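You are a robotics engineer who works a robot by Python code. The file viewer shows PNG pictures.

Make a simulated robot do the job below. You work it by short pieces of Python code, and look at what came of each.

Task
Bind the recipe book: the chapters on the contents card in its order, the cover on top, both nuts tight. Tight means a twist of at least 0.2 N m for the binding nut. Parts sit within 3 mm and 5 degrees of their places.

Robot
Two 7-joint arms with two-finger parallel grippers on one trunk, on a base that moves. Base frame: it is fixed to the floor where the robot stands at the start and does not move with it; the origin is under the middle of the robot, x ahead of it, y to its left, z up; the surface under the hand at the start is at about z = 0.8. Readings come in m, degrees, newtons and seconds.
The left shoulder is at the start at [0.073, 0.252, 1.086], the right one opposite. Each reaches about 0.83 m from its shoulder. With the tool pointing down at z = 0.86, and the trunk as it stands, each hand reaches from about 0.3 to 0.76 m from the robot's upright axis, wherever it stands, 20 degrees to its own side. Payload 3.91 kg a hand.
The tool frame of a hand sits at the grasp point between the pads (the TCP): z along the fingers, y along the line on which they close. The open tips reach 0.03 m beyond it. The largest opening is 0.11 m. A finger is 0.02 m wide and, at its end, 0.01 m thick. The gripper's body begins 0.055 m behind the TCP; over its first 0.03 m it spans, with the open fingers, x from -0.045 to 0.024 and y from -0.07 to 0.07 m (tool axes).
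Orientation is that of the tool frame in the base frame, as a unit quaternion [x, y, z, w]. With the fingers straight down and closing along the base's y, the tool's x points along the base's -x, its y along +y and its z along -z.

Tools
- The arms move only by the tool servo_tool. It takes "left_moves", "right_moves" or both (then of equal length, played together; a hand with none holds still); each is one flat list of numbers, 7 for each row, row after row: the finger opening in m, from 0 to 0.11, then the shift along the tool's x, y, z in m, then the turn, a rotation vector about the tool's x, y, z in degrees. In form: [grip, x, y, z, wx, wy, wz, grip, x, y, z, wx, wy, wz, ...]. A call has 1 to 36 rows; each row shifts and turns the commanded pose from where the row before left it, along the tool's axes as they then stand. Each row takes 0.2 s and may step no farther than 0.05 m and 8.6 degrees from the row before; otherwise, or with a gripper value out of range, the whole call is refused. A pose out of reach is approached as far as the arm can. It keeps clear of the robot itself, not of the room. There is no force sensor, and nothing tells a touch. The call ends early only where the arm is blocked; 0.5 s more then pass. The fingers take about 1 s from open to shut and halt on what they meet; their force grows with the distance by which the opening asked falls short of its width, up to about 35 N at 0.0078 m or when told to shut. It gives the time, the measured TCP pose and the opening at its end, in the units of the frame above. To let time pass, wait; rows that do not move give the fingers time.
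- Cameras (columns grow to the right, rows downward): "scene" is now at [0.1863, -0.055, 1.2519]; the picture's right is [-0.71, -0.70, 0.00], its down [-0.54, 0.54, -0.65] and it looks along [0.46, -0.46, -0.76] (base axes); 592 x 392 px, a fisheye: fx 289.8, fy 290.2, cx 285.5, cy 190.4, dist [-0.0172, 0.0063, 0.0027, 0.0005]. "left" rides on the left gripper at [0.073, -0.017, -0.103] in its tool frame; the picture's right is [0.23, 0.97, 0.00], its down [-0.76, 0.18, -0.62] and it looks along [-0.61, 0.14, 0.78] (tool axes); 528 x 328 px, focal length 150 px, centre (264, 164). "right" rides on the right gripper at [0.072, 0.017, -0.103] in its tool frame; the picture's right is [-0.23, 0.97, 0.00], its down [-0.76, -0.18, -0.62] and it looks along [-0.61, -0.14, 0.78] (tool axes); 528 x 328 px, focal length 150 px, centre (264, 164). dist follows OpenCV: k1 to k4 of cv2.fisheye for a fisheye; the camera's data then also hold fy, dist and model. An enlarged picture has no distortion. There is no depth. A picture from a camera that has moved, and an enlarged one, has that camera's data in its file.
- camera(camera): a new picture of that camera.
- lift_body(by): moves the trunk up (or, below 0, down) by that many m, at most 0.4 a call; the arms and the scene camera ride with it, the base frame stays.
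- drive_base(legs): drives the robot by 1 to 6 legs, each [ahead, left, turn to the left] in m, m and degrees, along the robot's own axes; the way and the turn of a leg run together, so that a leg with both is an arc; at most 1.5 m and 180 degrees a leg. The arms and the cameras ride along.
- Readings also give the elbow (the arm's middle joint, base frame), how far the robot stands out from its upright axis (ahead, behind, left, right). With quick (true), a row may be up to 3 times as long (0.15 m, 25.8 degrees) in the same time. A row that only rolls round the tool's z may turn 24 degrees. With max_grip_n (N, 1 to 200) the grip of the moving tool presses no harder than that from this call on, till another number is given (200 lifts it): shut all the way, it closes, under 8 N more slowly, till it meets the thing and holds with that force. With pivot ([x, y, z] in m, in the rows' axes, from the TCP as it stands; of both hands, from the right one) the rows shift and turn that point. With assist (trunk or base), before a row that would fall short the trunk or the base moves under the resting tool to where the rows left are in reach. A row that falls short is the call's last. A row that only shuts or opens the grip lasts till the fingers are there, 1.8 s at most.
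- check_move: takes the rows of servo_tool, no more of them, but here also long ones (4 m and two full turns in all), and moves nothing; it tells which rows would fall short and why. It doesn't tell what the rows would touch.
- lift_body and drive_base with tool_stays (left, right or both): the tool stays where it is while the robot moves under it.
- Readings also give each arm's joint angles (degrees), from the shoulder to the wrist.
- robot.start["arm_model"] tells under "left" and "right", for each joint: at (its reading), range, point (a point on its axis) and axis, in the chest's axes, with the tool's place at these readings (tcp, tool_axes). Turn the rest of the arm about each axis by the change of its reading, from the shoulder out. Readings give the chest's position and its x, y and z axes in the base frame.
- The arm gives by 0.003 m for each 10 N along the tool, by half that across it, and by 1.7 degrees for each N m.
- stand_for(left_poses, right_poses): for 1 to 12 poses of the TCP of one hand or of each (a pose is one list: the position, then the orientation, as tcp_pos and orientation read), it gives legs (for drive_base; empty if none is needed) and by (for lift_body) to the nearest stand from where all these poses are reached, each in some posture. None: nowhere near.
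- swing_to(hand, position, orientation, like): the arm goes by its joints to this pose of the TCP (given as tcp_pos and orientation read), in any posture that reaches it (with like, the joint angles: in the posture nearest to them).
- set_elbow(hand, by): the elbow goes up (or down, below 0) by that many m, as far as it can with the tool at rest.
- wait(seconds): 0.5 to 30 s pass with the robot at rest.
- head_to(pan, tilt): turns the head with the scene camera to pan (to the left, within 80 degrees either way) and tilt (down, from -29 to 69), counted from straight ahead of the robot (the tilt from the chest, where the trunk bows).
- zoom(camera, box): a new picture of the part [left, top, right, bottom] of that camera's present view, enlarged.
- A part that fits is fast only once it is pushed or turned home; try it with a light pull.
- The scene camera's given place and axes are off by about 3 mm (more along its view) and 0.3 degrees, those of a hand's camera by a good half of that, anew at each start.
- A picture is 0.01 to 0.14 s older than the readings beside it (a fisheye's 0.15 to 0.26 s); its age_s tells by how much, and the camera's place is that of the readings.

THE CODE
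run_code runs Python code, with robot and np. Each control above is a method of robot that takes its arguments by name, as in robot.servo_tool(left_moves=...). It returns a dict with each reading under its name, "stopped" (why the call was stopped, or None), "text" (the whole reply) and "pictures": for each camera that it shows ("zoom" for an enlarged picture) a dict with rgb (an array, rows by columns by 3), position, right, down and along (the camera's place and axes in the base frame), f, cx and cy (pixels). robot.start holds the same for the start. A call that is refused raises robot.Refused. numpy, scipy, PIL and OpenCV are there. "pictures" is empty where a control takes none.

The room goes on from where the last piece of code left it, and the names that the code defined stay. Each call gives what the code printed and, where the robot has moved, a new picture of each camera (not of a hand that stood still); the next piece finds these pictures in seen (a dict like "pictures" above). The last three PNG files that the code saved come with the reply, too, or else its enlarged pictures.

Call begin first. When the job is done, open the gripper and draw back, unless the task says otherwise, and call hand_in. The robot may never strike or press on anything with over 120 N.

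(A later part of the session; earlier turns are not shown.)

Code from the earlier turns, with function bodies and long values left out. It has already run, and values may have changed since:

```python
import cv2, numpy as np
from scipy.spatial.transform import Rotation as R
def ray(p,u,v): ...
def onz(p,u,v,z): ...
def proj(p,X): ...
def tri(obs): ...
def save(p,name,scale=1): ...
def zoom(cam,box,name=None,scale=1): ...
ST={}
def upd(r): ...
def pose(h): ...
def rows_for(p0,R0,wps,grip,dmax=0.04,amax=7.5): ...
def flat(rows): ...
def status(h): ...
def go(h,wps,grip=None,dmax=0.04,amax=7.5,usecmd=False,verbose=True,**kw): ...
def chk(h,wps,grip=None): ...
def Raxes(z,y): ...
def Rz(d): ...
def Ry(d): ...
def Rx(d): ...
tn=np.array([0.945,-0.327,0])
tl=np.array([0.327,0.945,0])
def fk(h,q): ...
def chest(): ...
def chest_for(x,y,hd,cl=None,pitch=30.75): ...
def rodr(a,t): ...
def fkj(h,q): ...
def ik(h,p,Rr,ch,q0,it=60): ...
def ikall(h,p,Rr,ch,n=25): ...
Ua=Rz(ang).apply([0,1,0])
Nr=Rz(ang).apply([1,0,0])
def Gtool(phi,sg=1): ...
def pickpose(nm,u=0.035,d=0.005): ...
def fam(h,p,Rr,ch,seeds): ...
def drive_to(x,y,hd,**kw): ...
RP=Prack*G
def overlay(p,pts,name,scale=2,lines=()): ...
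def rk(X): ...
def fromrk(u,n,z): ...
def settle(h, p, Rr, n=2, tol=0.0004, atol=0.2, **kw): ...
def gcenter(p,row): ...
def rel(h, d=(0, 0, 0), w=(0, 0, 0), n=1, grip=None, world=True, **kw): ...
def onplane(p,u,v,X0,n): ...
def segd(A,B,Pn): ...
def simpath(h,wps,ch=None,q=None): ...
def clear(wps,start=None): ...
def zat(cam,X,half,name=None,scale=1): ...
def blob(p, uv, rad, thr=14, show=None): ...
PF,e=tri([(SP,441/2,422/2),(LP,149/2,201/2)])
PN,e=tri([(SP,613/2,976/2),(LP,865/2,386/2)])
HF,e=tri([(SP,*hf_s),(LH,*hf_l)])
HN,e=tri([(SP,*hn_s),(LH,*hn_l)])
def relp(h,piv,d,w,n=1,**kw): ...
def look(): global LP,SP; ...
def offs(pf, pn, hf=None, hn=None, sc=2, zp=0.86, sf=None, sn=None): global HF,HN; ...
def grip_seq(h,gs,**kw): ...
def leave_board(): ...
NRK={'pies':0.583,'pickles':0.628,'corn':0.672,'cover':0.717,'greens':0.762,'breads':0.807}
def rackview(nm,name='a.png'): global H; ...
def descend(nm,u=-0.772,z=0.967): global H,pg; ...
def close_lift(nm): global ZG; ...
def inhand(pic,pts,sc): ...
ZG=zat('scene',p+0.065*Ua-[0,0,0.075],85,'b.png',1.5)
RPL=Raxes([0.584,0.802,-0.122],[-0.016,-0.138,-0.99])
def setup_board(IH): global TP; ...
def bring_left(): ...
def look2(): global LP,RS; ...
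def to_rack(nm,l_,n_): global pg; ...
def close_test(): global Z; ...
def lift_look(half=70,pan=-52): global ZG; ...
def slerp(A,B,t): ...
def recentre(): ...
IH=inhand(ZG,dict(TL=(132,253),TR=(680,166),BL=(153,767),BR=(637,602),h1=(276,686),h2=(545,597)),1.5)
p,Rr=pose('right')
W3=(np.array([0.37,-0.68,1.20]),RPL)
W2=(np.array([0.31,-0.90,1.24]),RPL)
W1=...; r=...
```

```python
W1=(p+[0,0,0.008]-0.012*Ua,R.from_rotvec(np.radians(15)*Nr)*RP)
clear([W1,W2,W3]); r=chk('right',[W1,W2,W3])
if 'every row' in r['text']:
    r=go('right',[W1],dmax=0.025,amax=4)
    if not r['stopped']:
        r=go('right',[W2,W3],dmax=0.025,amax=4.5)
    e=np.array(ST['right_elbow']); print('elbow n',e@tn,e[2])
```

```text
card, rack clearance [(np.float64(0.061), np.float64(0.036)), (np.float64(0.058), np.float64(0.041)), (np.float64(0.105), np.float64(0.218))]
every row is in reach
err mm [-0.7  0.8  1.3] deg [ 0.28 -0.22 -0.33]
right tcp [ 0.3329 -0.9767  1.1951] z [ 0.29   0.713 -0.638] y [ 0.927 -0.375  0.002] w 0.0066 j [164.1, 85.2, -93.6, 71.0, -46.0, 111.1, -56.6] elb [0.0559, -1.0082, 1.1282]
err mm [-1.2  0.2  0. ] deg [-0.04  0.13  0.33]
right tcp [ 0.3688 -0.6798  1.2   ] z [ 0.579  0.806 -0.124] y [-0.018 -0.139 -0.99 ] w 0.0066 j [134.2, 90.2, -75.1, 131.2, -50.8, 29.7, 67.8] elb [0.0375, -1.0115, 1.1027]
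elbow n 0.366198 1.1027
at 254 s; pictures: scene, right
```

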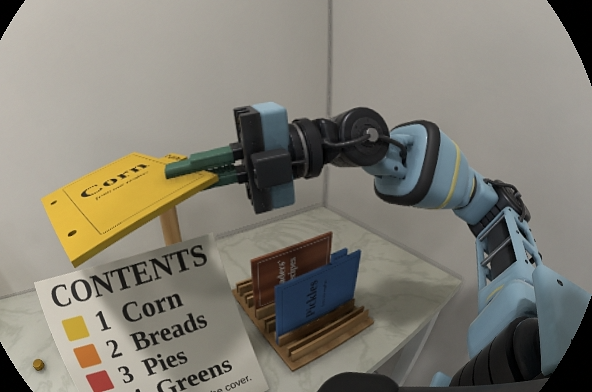

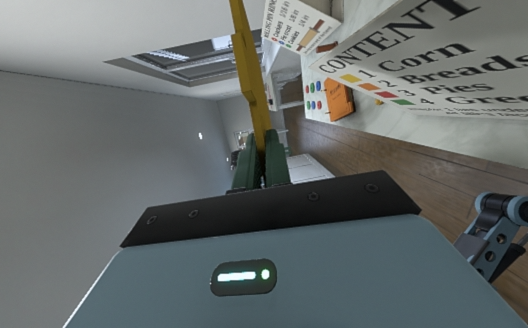

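```python
setup_board(IH)
```

```text
drive None [0.0502, 0.0441, 0.4] chest [0.1068, 0.0419, 1.0981]
TP [ 0.5134 -0.1942  0.8838]
err mm [ 0.1 -0.1 -1.6] deg [-0.04  0.12  0.13]
right tcp [ 0.5135 -0.1943  0.9322] z [ 0.582  0.804 -0.124] y [-0.018 -0.139 -0.99 ] w 0.0066 j [99.2, 84.0, -94.3, 127.5, 39.6, 13.5, -63.1] elb [0.185, -0.5376, 1.0614]
at 263 s; pictures: scene, right, left
```

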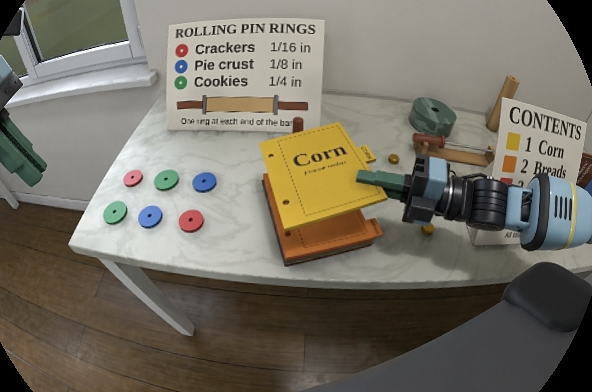

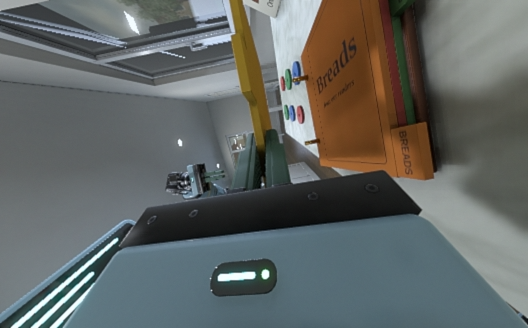

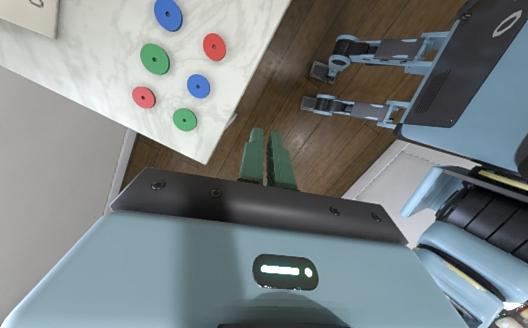

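```python
go('right',[(TP+[-0.0005,-0.001,0.007],RPL)],dmax=0.01)
bring_left(); look2()
```

```text
err mm [0.1 0.7 0.7] deg [ 0.37  0.03 -0.44]
right tcp [ 0.513  -0.1945  0.8915] z [ 0.59   0.799 -0.117] y [-0.018 -0.132 -0.991] w 0.0066 j [96.9, 81.0, -99.2, 123.7, 50.0, 18.3, -77.9] elb [0.1963, -0.5327, 1.0517]
err mm [-0.6  2.2 -0.1] deg [-0.03 -0.1  -0.15]
left tcp [ 0.5614 -0.0039  0.9365] z [ 0.001 -0.259 -0.966] y [-1.     0.003 -0.002] w 0.006 j [129.2, 11.6, -95.7, 87.1, -77.3, 72.0, -16.3] elb [0.4493, 0.3315, 1.1342]
at 267 s; pictures: scene, right, left, b.png, c.png
```

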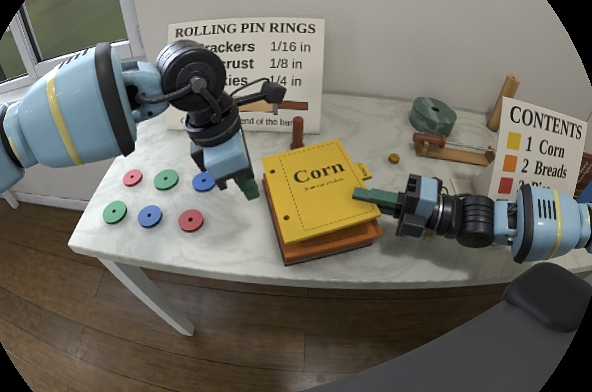

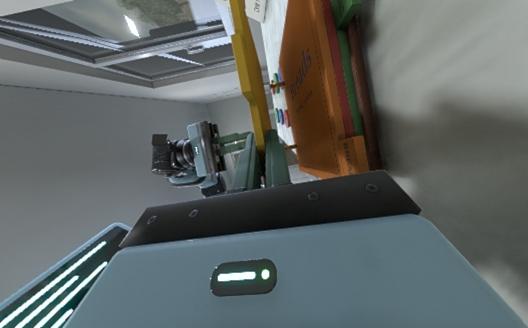

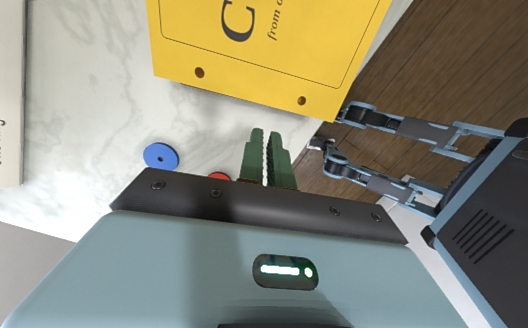

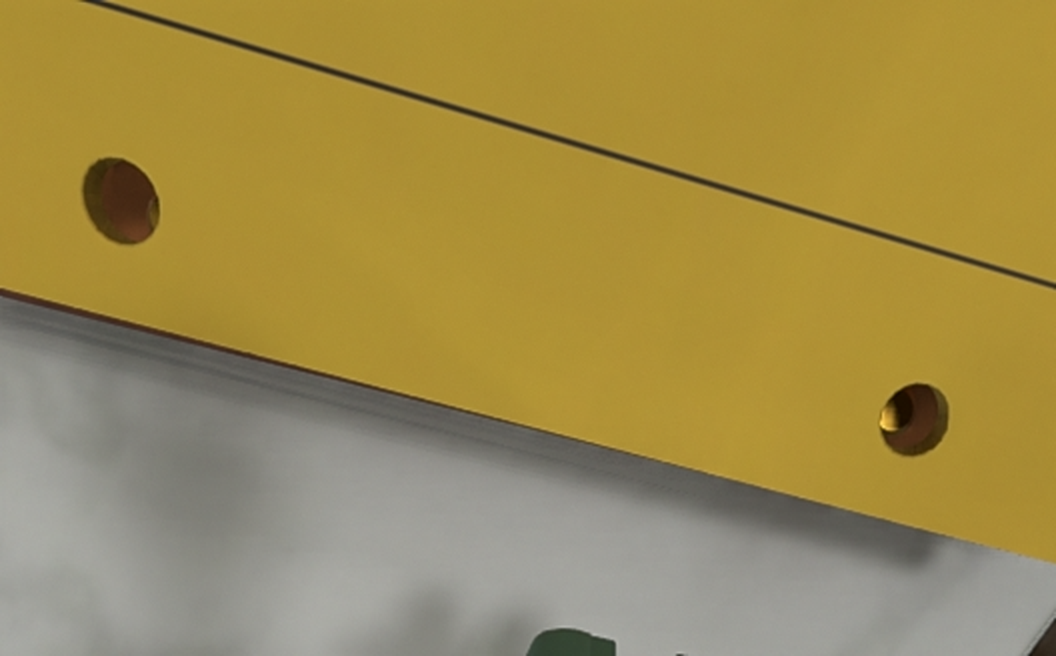

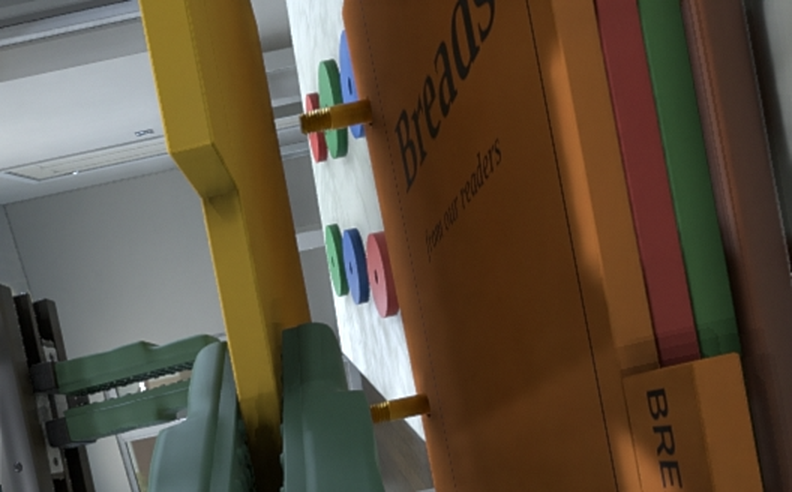

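```python
offs((173,212),(890,410),(121,201),(914,419))
rel('right',[-0.0014,-0.0004,-0.008],n=3)
look2()
```

```text
holes px [120.711 201.434] [915.3499 420.3466] post spacing 0.1086 hole top above post top mm 18.7
need far [ -1.1  -1.4 -18.7] near [ -1.1  -1.4 -18.7] yaw -0.01
right moved mm [ 0.3 -2.9 -7.2] deg [0. 0. 0.] at [ 0.5132 -0.1973  0.8845] w 0.0066 stop None
at 268 s; pictures: scene, right, b.png, c.png
```

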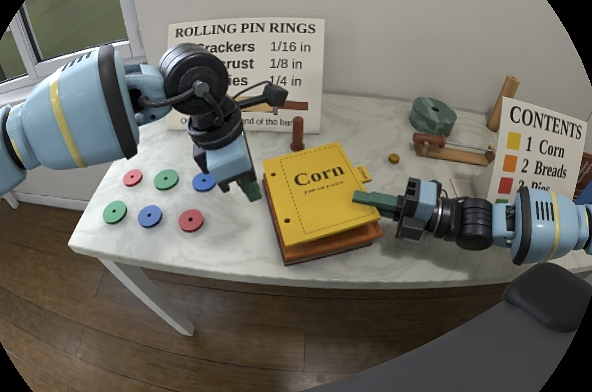

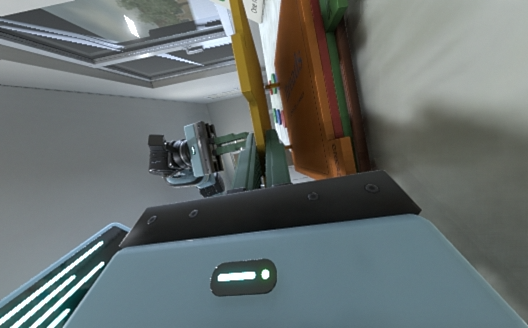

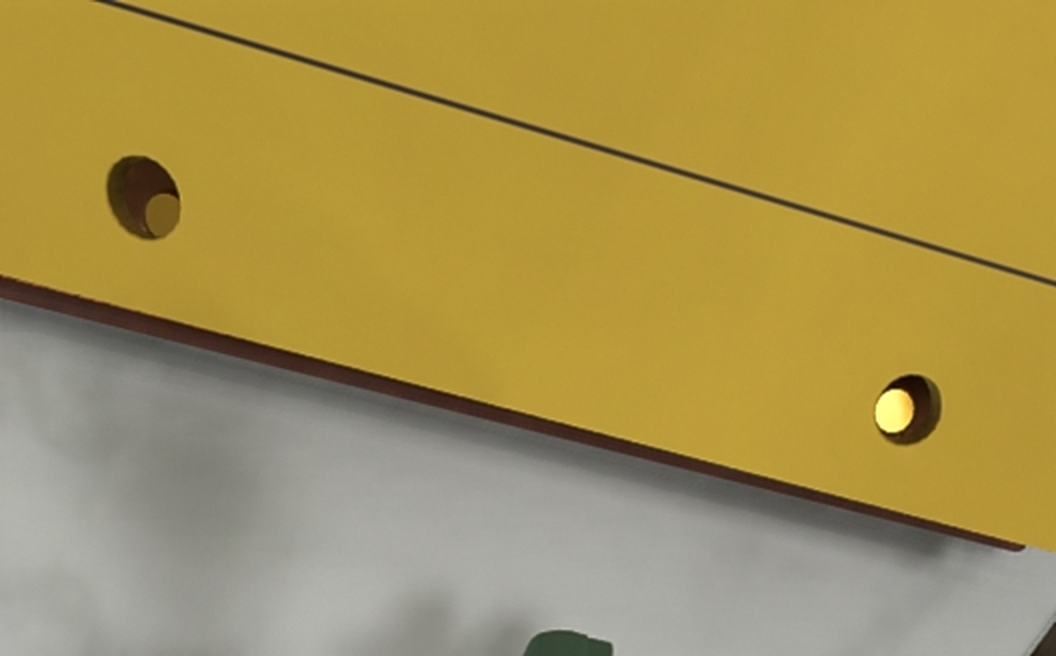

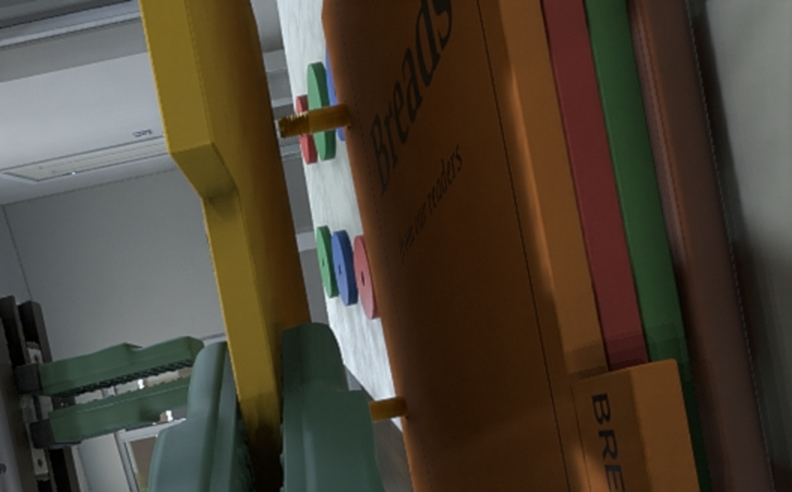

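```python
offs((167,216),(894,411),(143,197),(908,409))
rel('right',[0.0,0.0014,-0.0015],n=1)
look2()
```

```text
holes px [143.1871 197.8677] [909.2072 410.0897] post spacing 0.1093 hole top above post top mm 9.5
need far [-0.4  0.9 -9.5] near [-0.4  0.1 -9.5] yaw 0.38
right moved mm [ 0.1  2.6 -2.2] deg [0. 0. 0.] at [ 0.5133 -0.1947  0.8823] w 0.0066 stop None
at 269 s; pictures: scene, b.png, c.png
```

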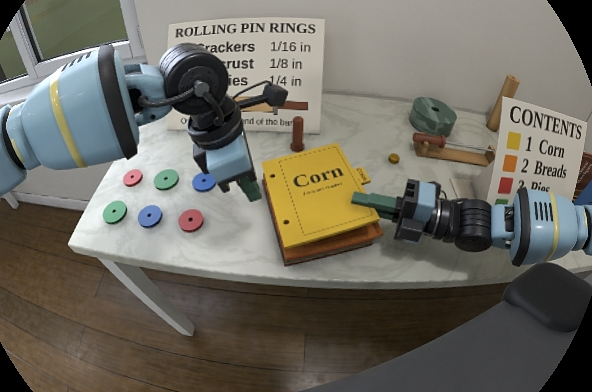

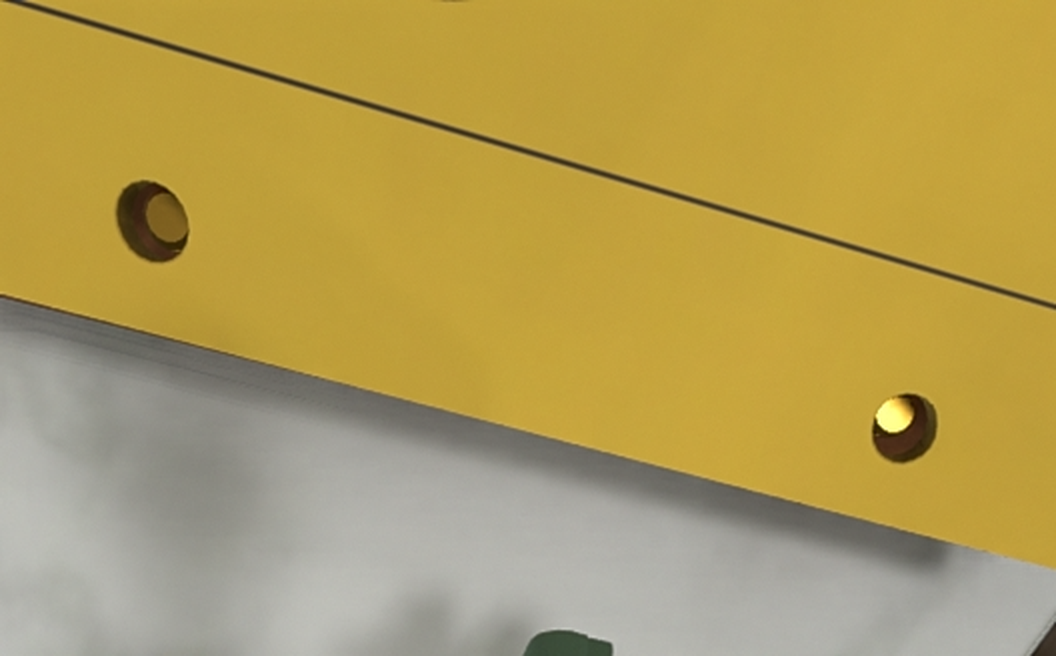

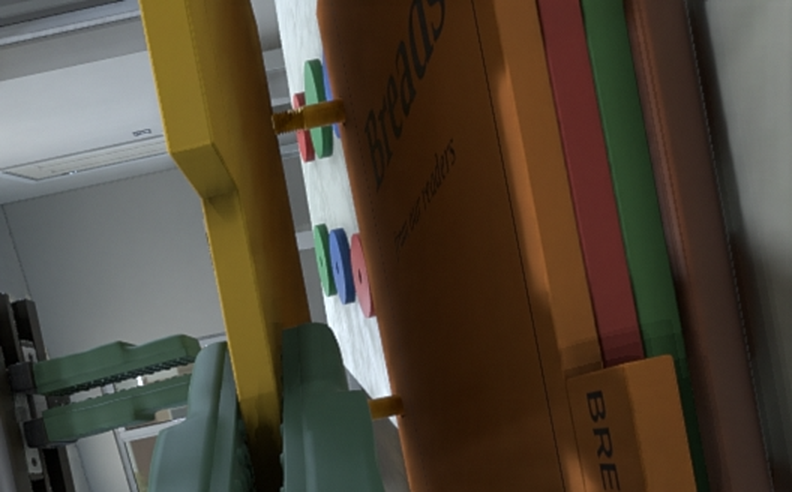

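```python
offs((167,217),(894,413),(153,221),(904,427))
relp('right',(HF+HN)/2,[0,-0.0004,-0.001],[0,0,0.3],n=1)
rel('right',[0,0,-0.007],n=4)
look2()
```

```text
holes px [151.8889 221.8464] [905.2028 428.5894] post spacing 0.1094 hole top above post top mm 7.6
need far [ 0.3 -1.5 -7.6] near [ 0.2 -2.  -7.6] yaw 0.3
right moved mm [-1.1 -0.3  0.9] deg [-0.2  -0.33  0.44] at [ 0.5122 -0.195   0.8832] w 0.0066 stop None
right moved mm [ 0.5 -1.2 -8.3] deg [0.26 0.01 0.1 ] at [ 0.5127 -0.1962  0.8749] w 0.0066 stop None
at 271 s; pictures: scene, right, b.png, c.png
```

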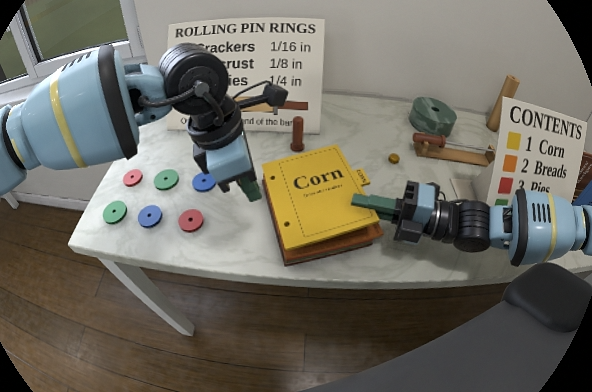

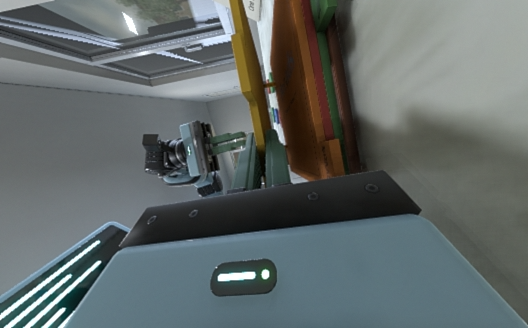

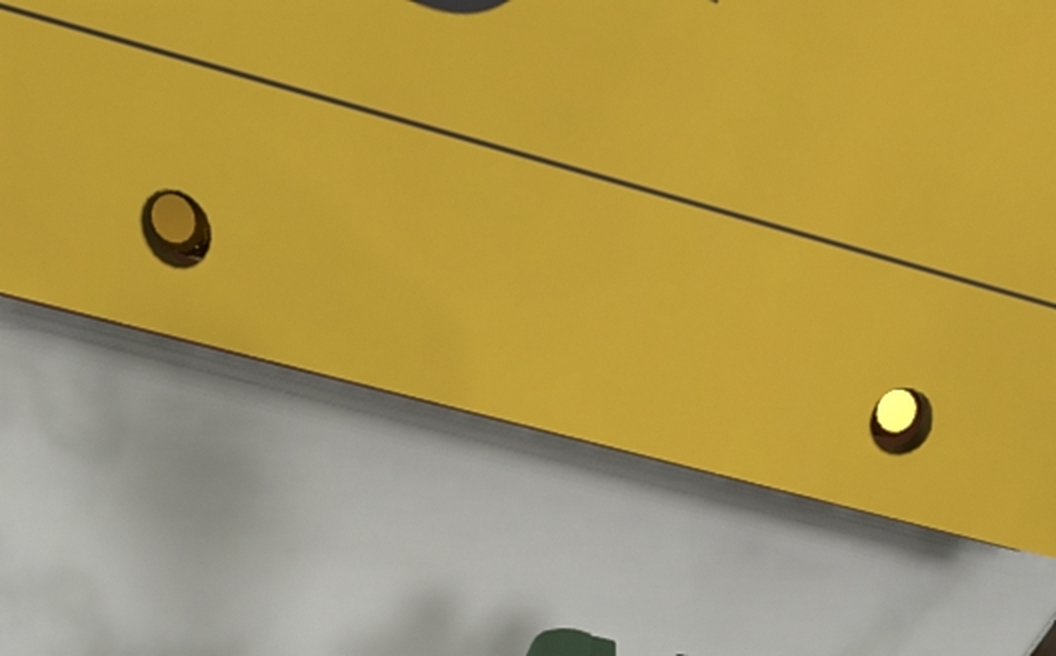

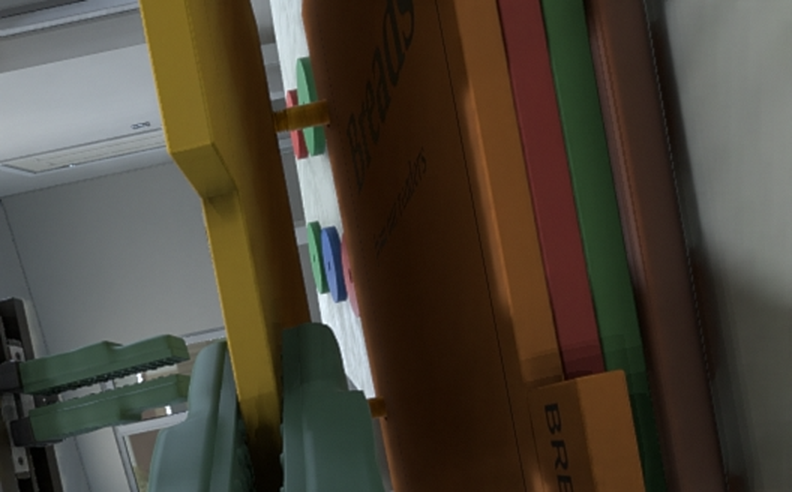

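```python
offs((173,217),(896,411),(176,228),(901,421))
rel('right',[0.0005,-0.0005,-0.001],n=1)
rel('right',[0,0,-0.010],n=6)
LP=zat('left',(PN+PF)/2+[0,0,0.005],42,'b.png',1.5)
RS=zoom('right',[220,40,360,200],'c.png',1.5)
```

```text
holes px [175.8456 229.0852] [901.4946 422.075 ] post spacing 0.1093 hole top above post top mm 1.5
need far [ 0.9 -1.5 -1.5] near [ 0.9 -1.4 -1.5] yaw -0.05
right moved mm [ 1.1  0.1 -0.1] deg [-0.13  0.12 -0.08] at [ 0.5138 -0.1961  0.8748] w 0.0066 stop None
right moved mm [  0.6   0.5 -11.4] deg [ 0.13 -0.12  0.08] at [ 0.5144 -0.1956  0.8634] w 0.0066 stop None
at 273 s; pictures: scene, right, b.png, c.png
```

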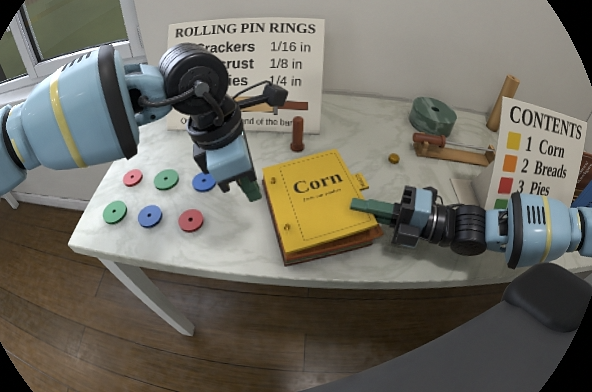

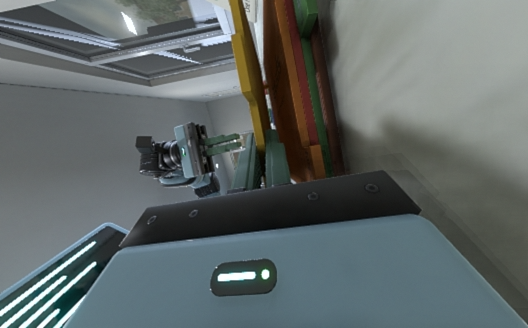

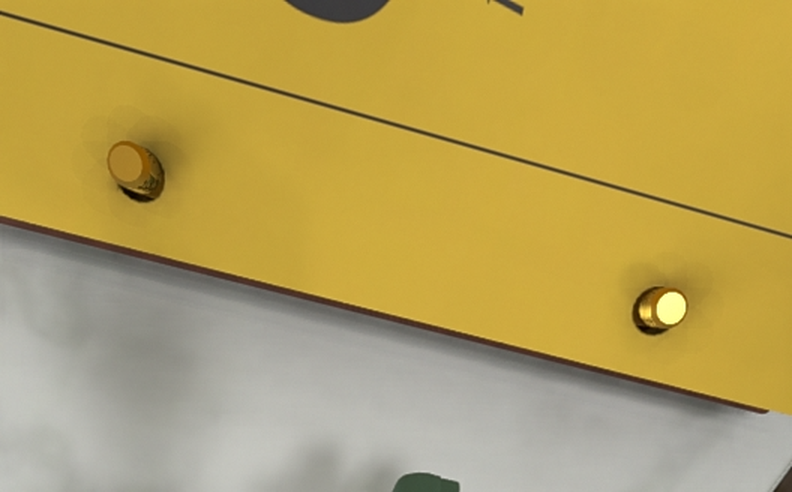

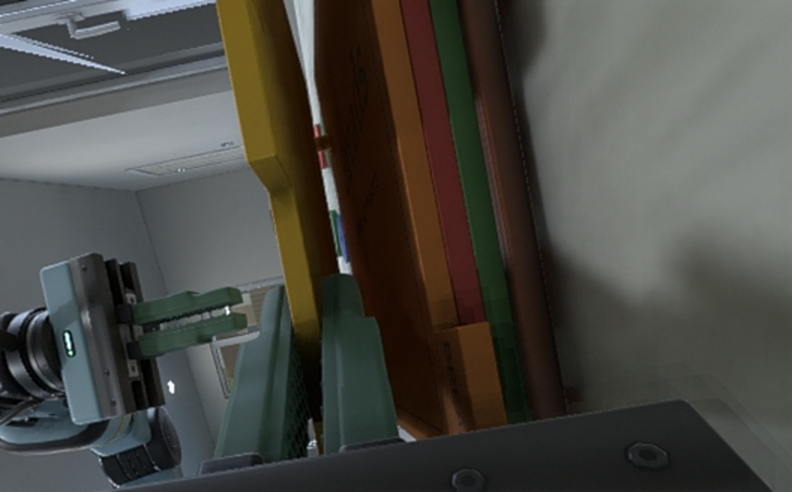

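```python
grip_seq('right',[0.010,0.010,0.014,0.018])
RS=zoom('right',[220,40,360,200],'c.png',1.5)
rel('right',[-0.052,-0.044,0.001],n=12)
leave_board()
SW=zoom('scene',[245,130,445,290],'a.png',1.5)
```

```text
right w 0.0187 at [0.5144, -0.1955, 0.8638] None
right moved mm [-52.2 -45.7   1. ] deg [-0.08  0.02 -0.03] at [ 0.4622 -0.2412  0.8648] w 0.0184 stop None
err mm [1.5 1.4 2.3] deg [-0.07  0.04  0.05]
right tcp [ 0.4765 -0.2136  1.2023] z [ 0.583  0.803 -0.123] y [-0.017 -0.14  -0.99 ] w 0.0303 j [61.2, 105.3, -9.8, 131.6, -16.2, 21.3, 36.6] elb [0.1096, -0.5325, 1.178]
at 282 s; pictures: scene, right, left, c.png, a.png
```

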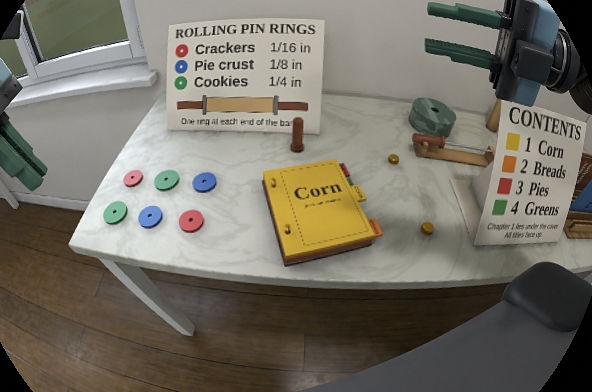

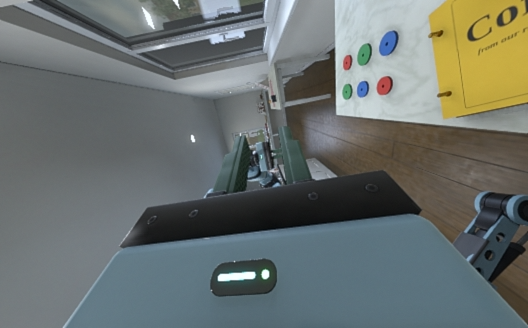

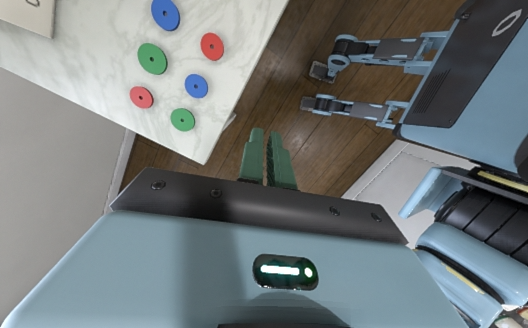

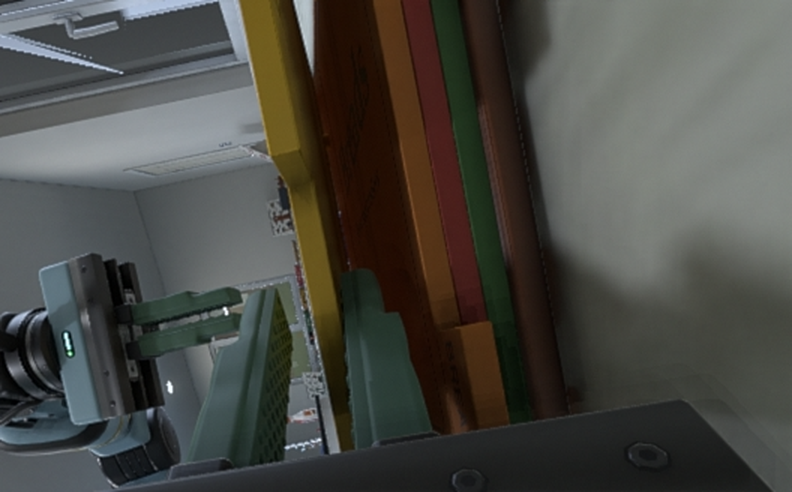

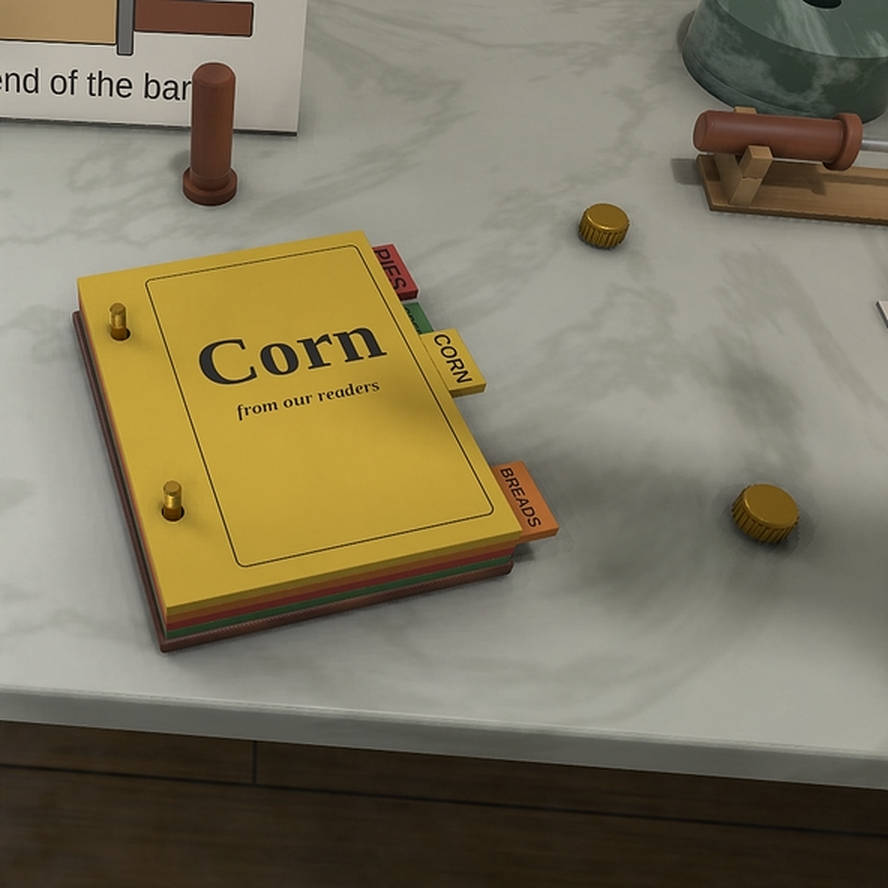

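```python
nm='cover'
b=-0.43*tl+0.10*tn
drive_to(b[0],b[1],0)
upd(robot.head_to(pan=-48,tilt=35))
pg=fromrk(-0.773,NRK[nm],0.967)
mid=fromrk(-0.773,0.70,1.17)
wps=[(np.array([0.34,-0.86,1.24]),RPL),(mid,RP)]
r=chk('right',wps)
if 'every row' in r['text']:
    go('right',wps,dmax=0.035,amax=6)
    q=np.array(ST['right_joint angles'])
    if q[0]>110 or q[0]<-20:
        r=upd(robot.swing_to(hand='right',position=[float(x) for x in mid],orientation=[float(x) for x in RP.as_quat()],like=[30,115,15,70,-38,100,-72])); print(r['stopped']); status('right')
    go('right',[(pg+[0,0,0.085],RP)],dmax=0.03)
    rackview(nm)
```

```text
drive None [-0.0493, -0.4328, -0.0] chest [0.0073, -0.434, 1.0988]
every row is in reach
err mm [ 1.2  1.4 -0.5] deg [-0.02  0.22  0.14]
right tcp [ 0.3658 -0.9756  1.1695] z [ 0.208  0.533 -0.82 ] y [ 0.93  -0.367 -0.003] w 0.0303 j [140.2, 81.4, -69.9, 74.8, -60.7, 115.3, -56.2] elb [0.0954, -1.0107, 1.1353]
None
right tcp [ 0.3644 -0.9779  1.1717] z [ 0.207  0.536 -0.819] y [ 0.929 -0.37  -0.008] w 0.0303 j [170.6, 83.1, -110.4, 76.3, -55.8, 109.0, -60.2] elb [0.0722, -1.0125, 1.1662]
err mm [ 1.7  1.7 -2.7] deg [-0.1  -0.63 -0.12]
right tcp [ 0.3821 -0.9816  1.0493] z [ 0.222  0.531 -0.818] y [ 0.928 -0.372  0.011] w 0.0303 j [157.6, 89.9, -111.4, 83.0, -58.3, 95.1, -68.8] elb [0.0492, -1.0191, 1.1174]
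at 300 s; pictures: scene, right, left, a.png
```

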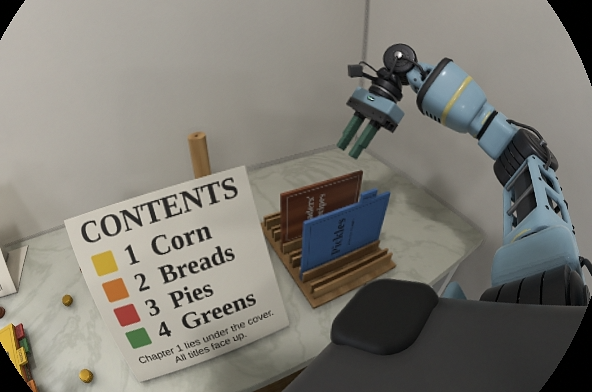

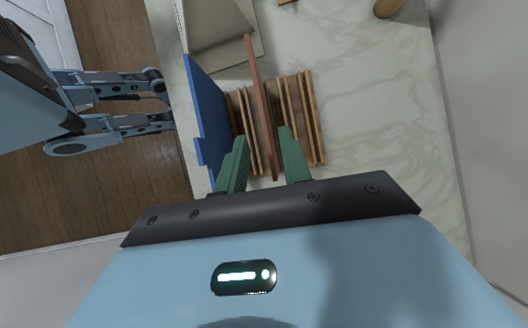

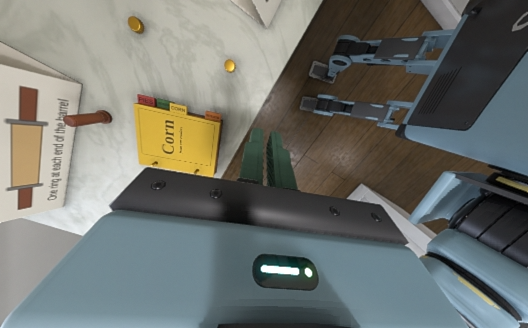

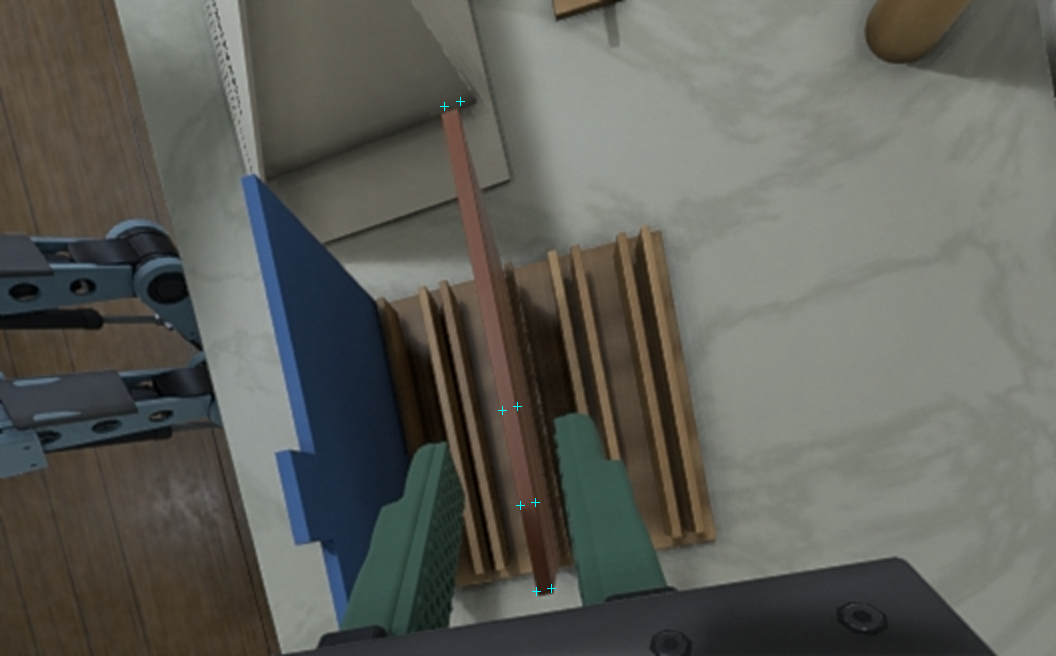

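```python
go('right',[(pg+[0,0,0.125],RP)],dmax=0.03)
q=np.array(ST['right_joint angles'])
q2,pts=ik('right',pg+[0,0,0.125],RP,chest(),[20,108,20,78,-42,92,-75]); print(q2,pts[3])
r=upd(robot.swing_to(hand='right',position=[float(x) for x in pg+[0,0,0.125]],orientation=[float(x) for x in RP.as_quat()],like=[float(x) for x in q2])); print(r['text'])
```

```text
err mm [-0.9 -2.   1.5] deg [-0.06  0.01 -0.26]
right tcp [ 0.3795 -0.9853  1.0935] z [ 0.214  0.531 -0.82 ] y [ 0.927 -0.374  0.   ] w 0.0303 j [161.1, 86.9, -107.3, 79.6, -57.9, 102.1, -65.1] elb [0.0664, -1.017, 1.1248]
[ 30.186   98.7212  14.6392  79.6299 -49.7575  95.8523 -69.7276] [ 0.0535 -1.0131  1.1582]
time_s: 306.4
left_tcp_pos: [0.384, -0.2349, 1.1154]
left_orientation: [-0.7, 0.702, -0.093, -0.093]
left_width: 0.006
left_joint angles: [137.7, 51.2, -77.7, 110.9, -62.2, 96.3, -24.1]
left_elbow: [0.2354, 0.0605, 1.1843]
right_tcp_pos: [0.3808, -0.9838, 1.0921]
right_orientation: [0.789, 0.536, 0.249, -0.168]
right_width: 0.0303
right_joint angles: [167.3, 87.0, -115.4, 79.9, -57.4, 100.7, -66.0]
right_elbow: [0.0622, -1.0173, 1.1295]
trunk travel left (down, up): [-0.37, 0.144]
robot x, y, heading: [-0.0493, -0.433, -0.0]
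stands out: [0.49, 0.301, 0.564, 0.717]
chest position: [0.0035, -0.435, 1.1162]
chest axes: [[0.8719, 0.0028, -0.4897], [-0.0032, 1.0, 0.0], [0.4897, 0.0016, 0.8719]]
head pan, tilt: [-48.0, 35.0]
at 306 s; pictures: scene, right
```

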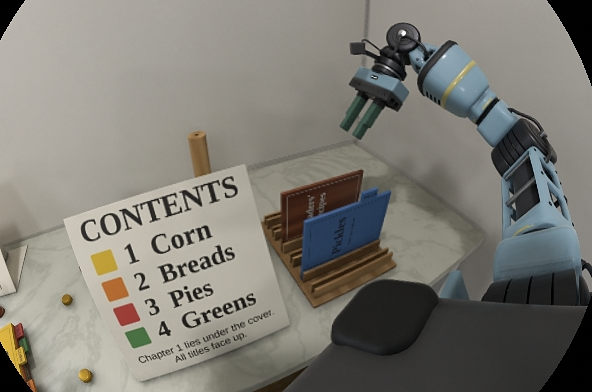

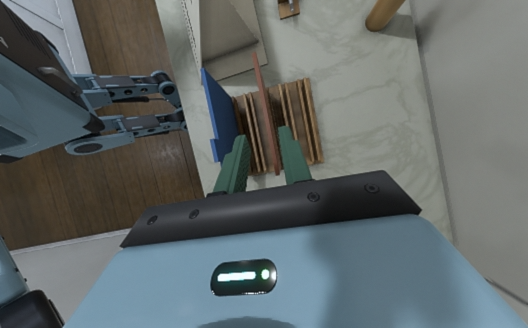

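```python
go('right',[(pg+[0,0,0.045],RP)],dmax=0.02)
r=upd(robot.set_elbow(hand='right',by=0.09)); print(r['stopped']); status('right')
```

```text
err mm [ 0.4  1.5 -0.9] deg [-0.11 -0.23 -0.  ]
right tcp [ 0.3808 -0.9818  1.0111] z [ 0.215  0.531 -0.819] y [ 0.929 -0.37   0.004] w 0.0303 j [162.3, 92.0, -118.5, 85.2, -59.0, 92.6, -70.0] elb [0.0448, -1.0192, 1.0937]
None
right tcp [ 0.3803 -0.9822  1.0111] z [ 0.211  0.532 -0.82 ] y [ 0.929 -0.371 -0.002] w 0.0303 j [83.2, 92.4, -45.8, 85.0, -55.8, 88.4, -72.8] elb [0.041, -1.021, 1.12]
at 312 s; pictures: scene, right
```

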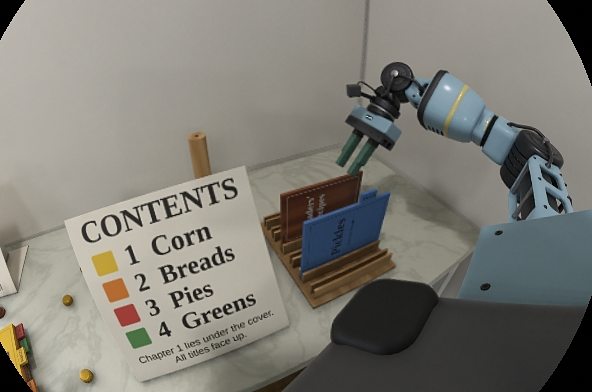

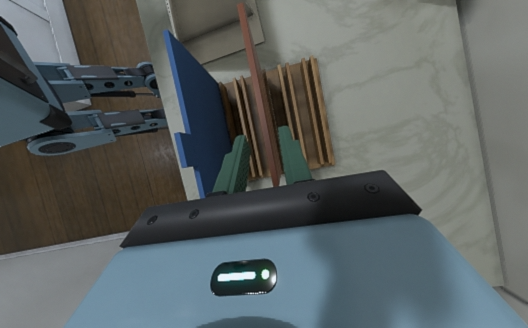

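```python
r=upd(robot.set_elbow(hand='right',by=0.05)); print(r['stopped']); status('right')
descend('cover',u=-0.773)
```

```text
None
right tcp [ 0.3802 -0.9822  1.0112] z [ 0.211  0.532 -0.82 ] y [ 0.929 -0.371 -0.002] w 0.0303 j [83.2, 92.4, -45.8, 85.0, -55.8, 88.5, -72.7] elb [0.041, -1.021, 1.12]
err mm [ 0.4 -0.7  0. ] deg [-0.04  0.12 -0.06]
right tcp [ 0.3808 -0.984   0.967 ] z [ 0.211  0.532 -0.82 ] y [ 0.929 -0.371 -0.002] w 0.0303 j [79.0, 93.2, -50.0, 85.8, -53.9, 81.5, -77.3] elb [0.037, -1.0193, 1.1209]
at 315 s; pictures: scene, right, a.png
```

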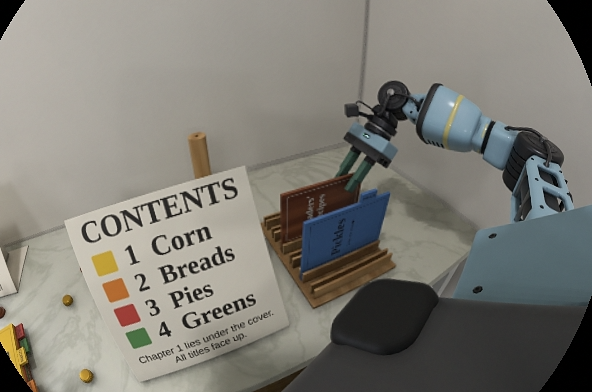

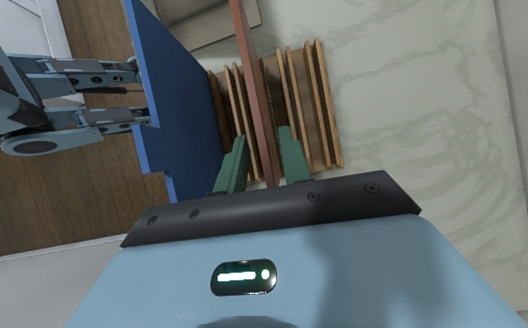

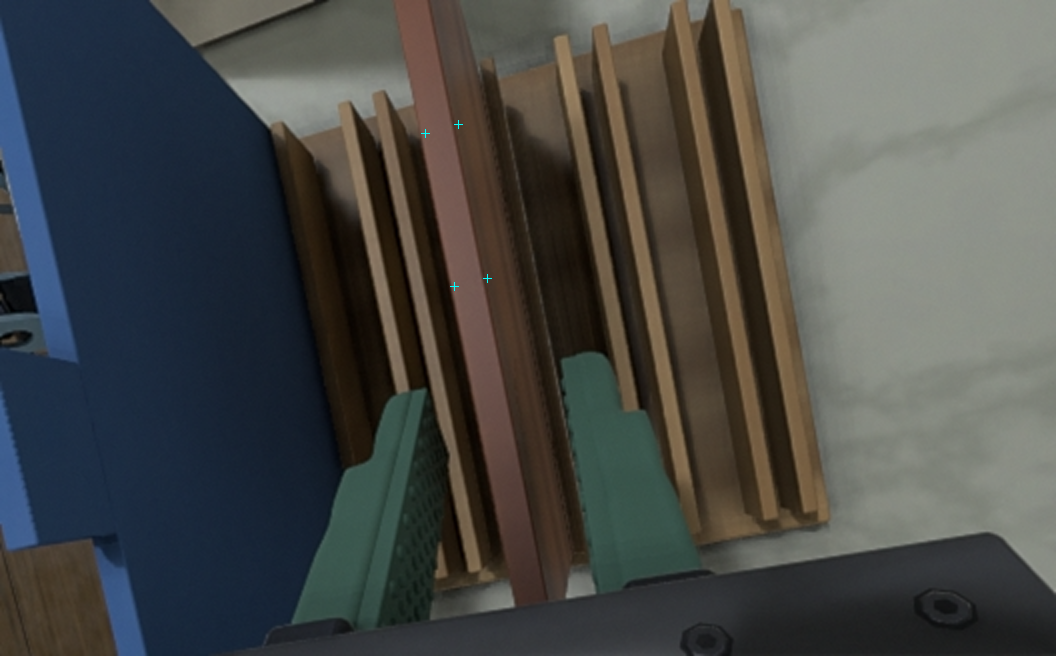

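```python
close_test()
p,Rr=pose('right')
chk('right',[(p+[0,0,0.19],Rr)])
```

```text
right w 0.0128 at [0.3811, -0.9839, 0.967] None
right w 0.0064 at [0.381, -0.9838, 0.967] None
w 0.0064
right moved mm [-0.7  0.  15.6] deg [ 0.05 -0.27 -0.01] at [ 0.3803 -0.9838  0.9826] w 0.0064 stop None
every row is in reach
at 318 s; pictures: scene, right, a.png, b.png
```

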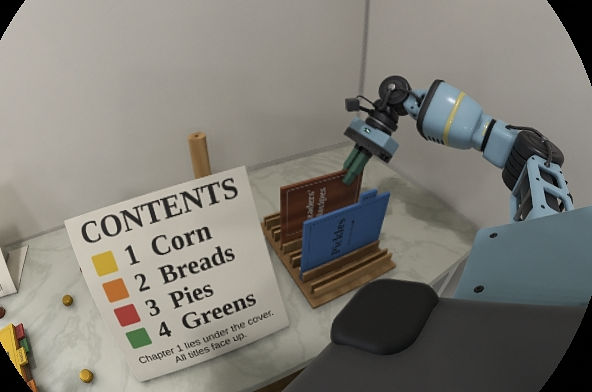

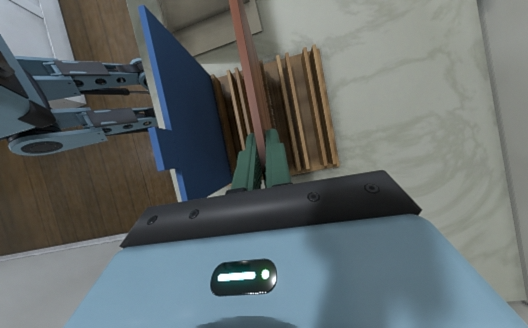

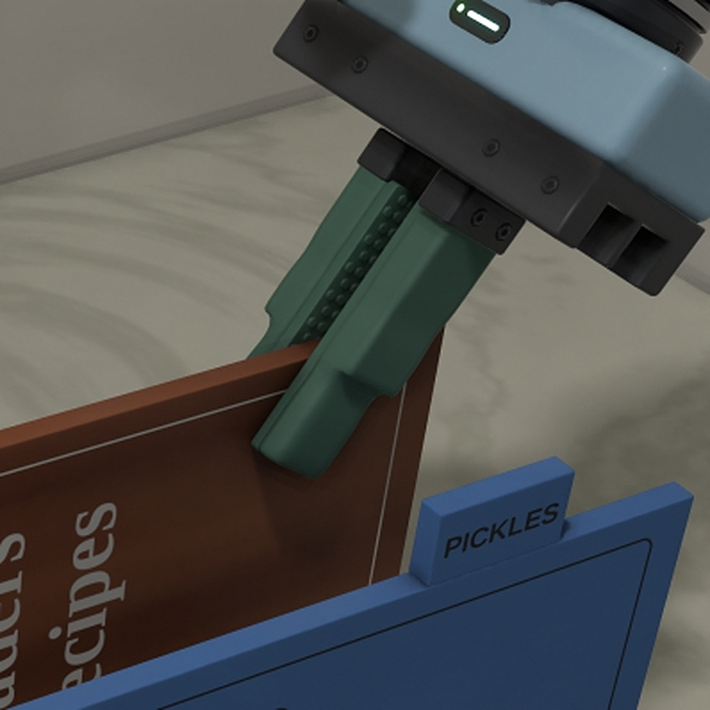

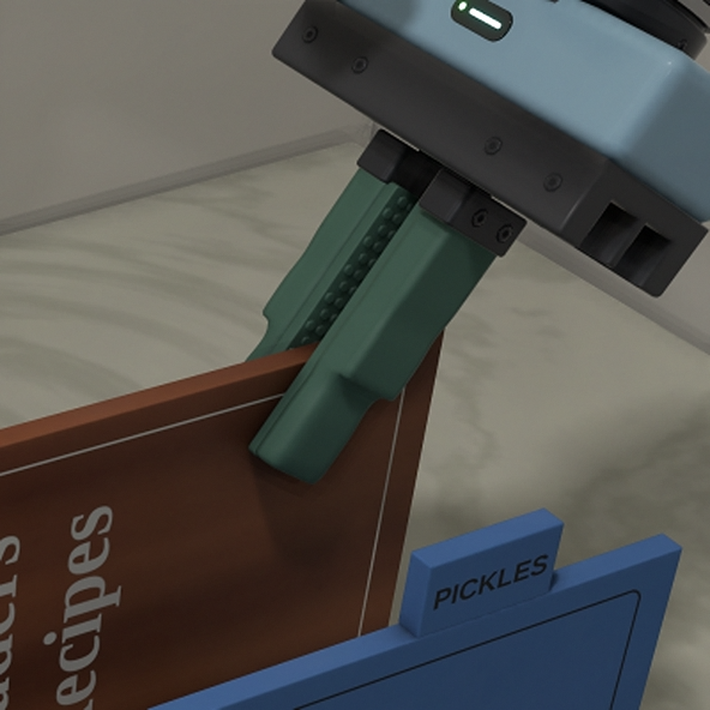

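```python
lift_look(72,-53)
```

```text
right moved mm [-1.7 -1.5 35.9] deg [ 0.04 -0.06 -0.08] at [ 0.3786 -0.9853  1.0185] w 0.0064 stop None
right moved mm [  2.4  -0.2 169.6] deg [ 0.02 -0.03  0.06] at [ 0.381  -0.9855  1.1881] w 0.0064 stop None
right tcp [ 0.3816 -0.9855  1.1875] z [ 0.216  0.534 -0.818] y [ 0.929 -0.371  0.003] w 0.0064 j [152.1, 77.6, -83.8, 67.7, -60.4, 115.1, -59.9] elb [0.1041, -1.006, 1.1586]
at 324 s; pictures: scene, right, b.png
```

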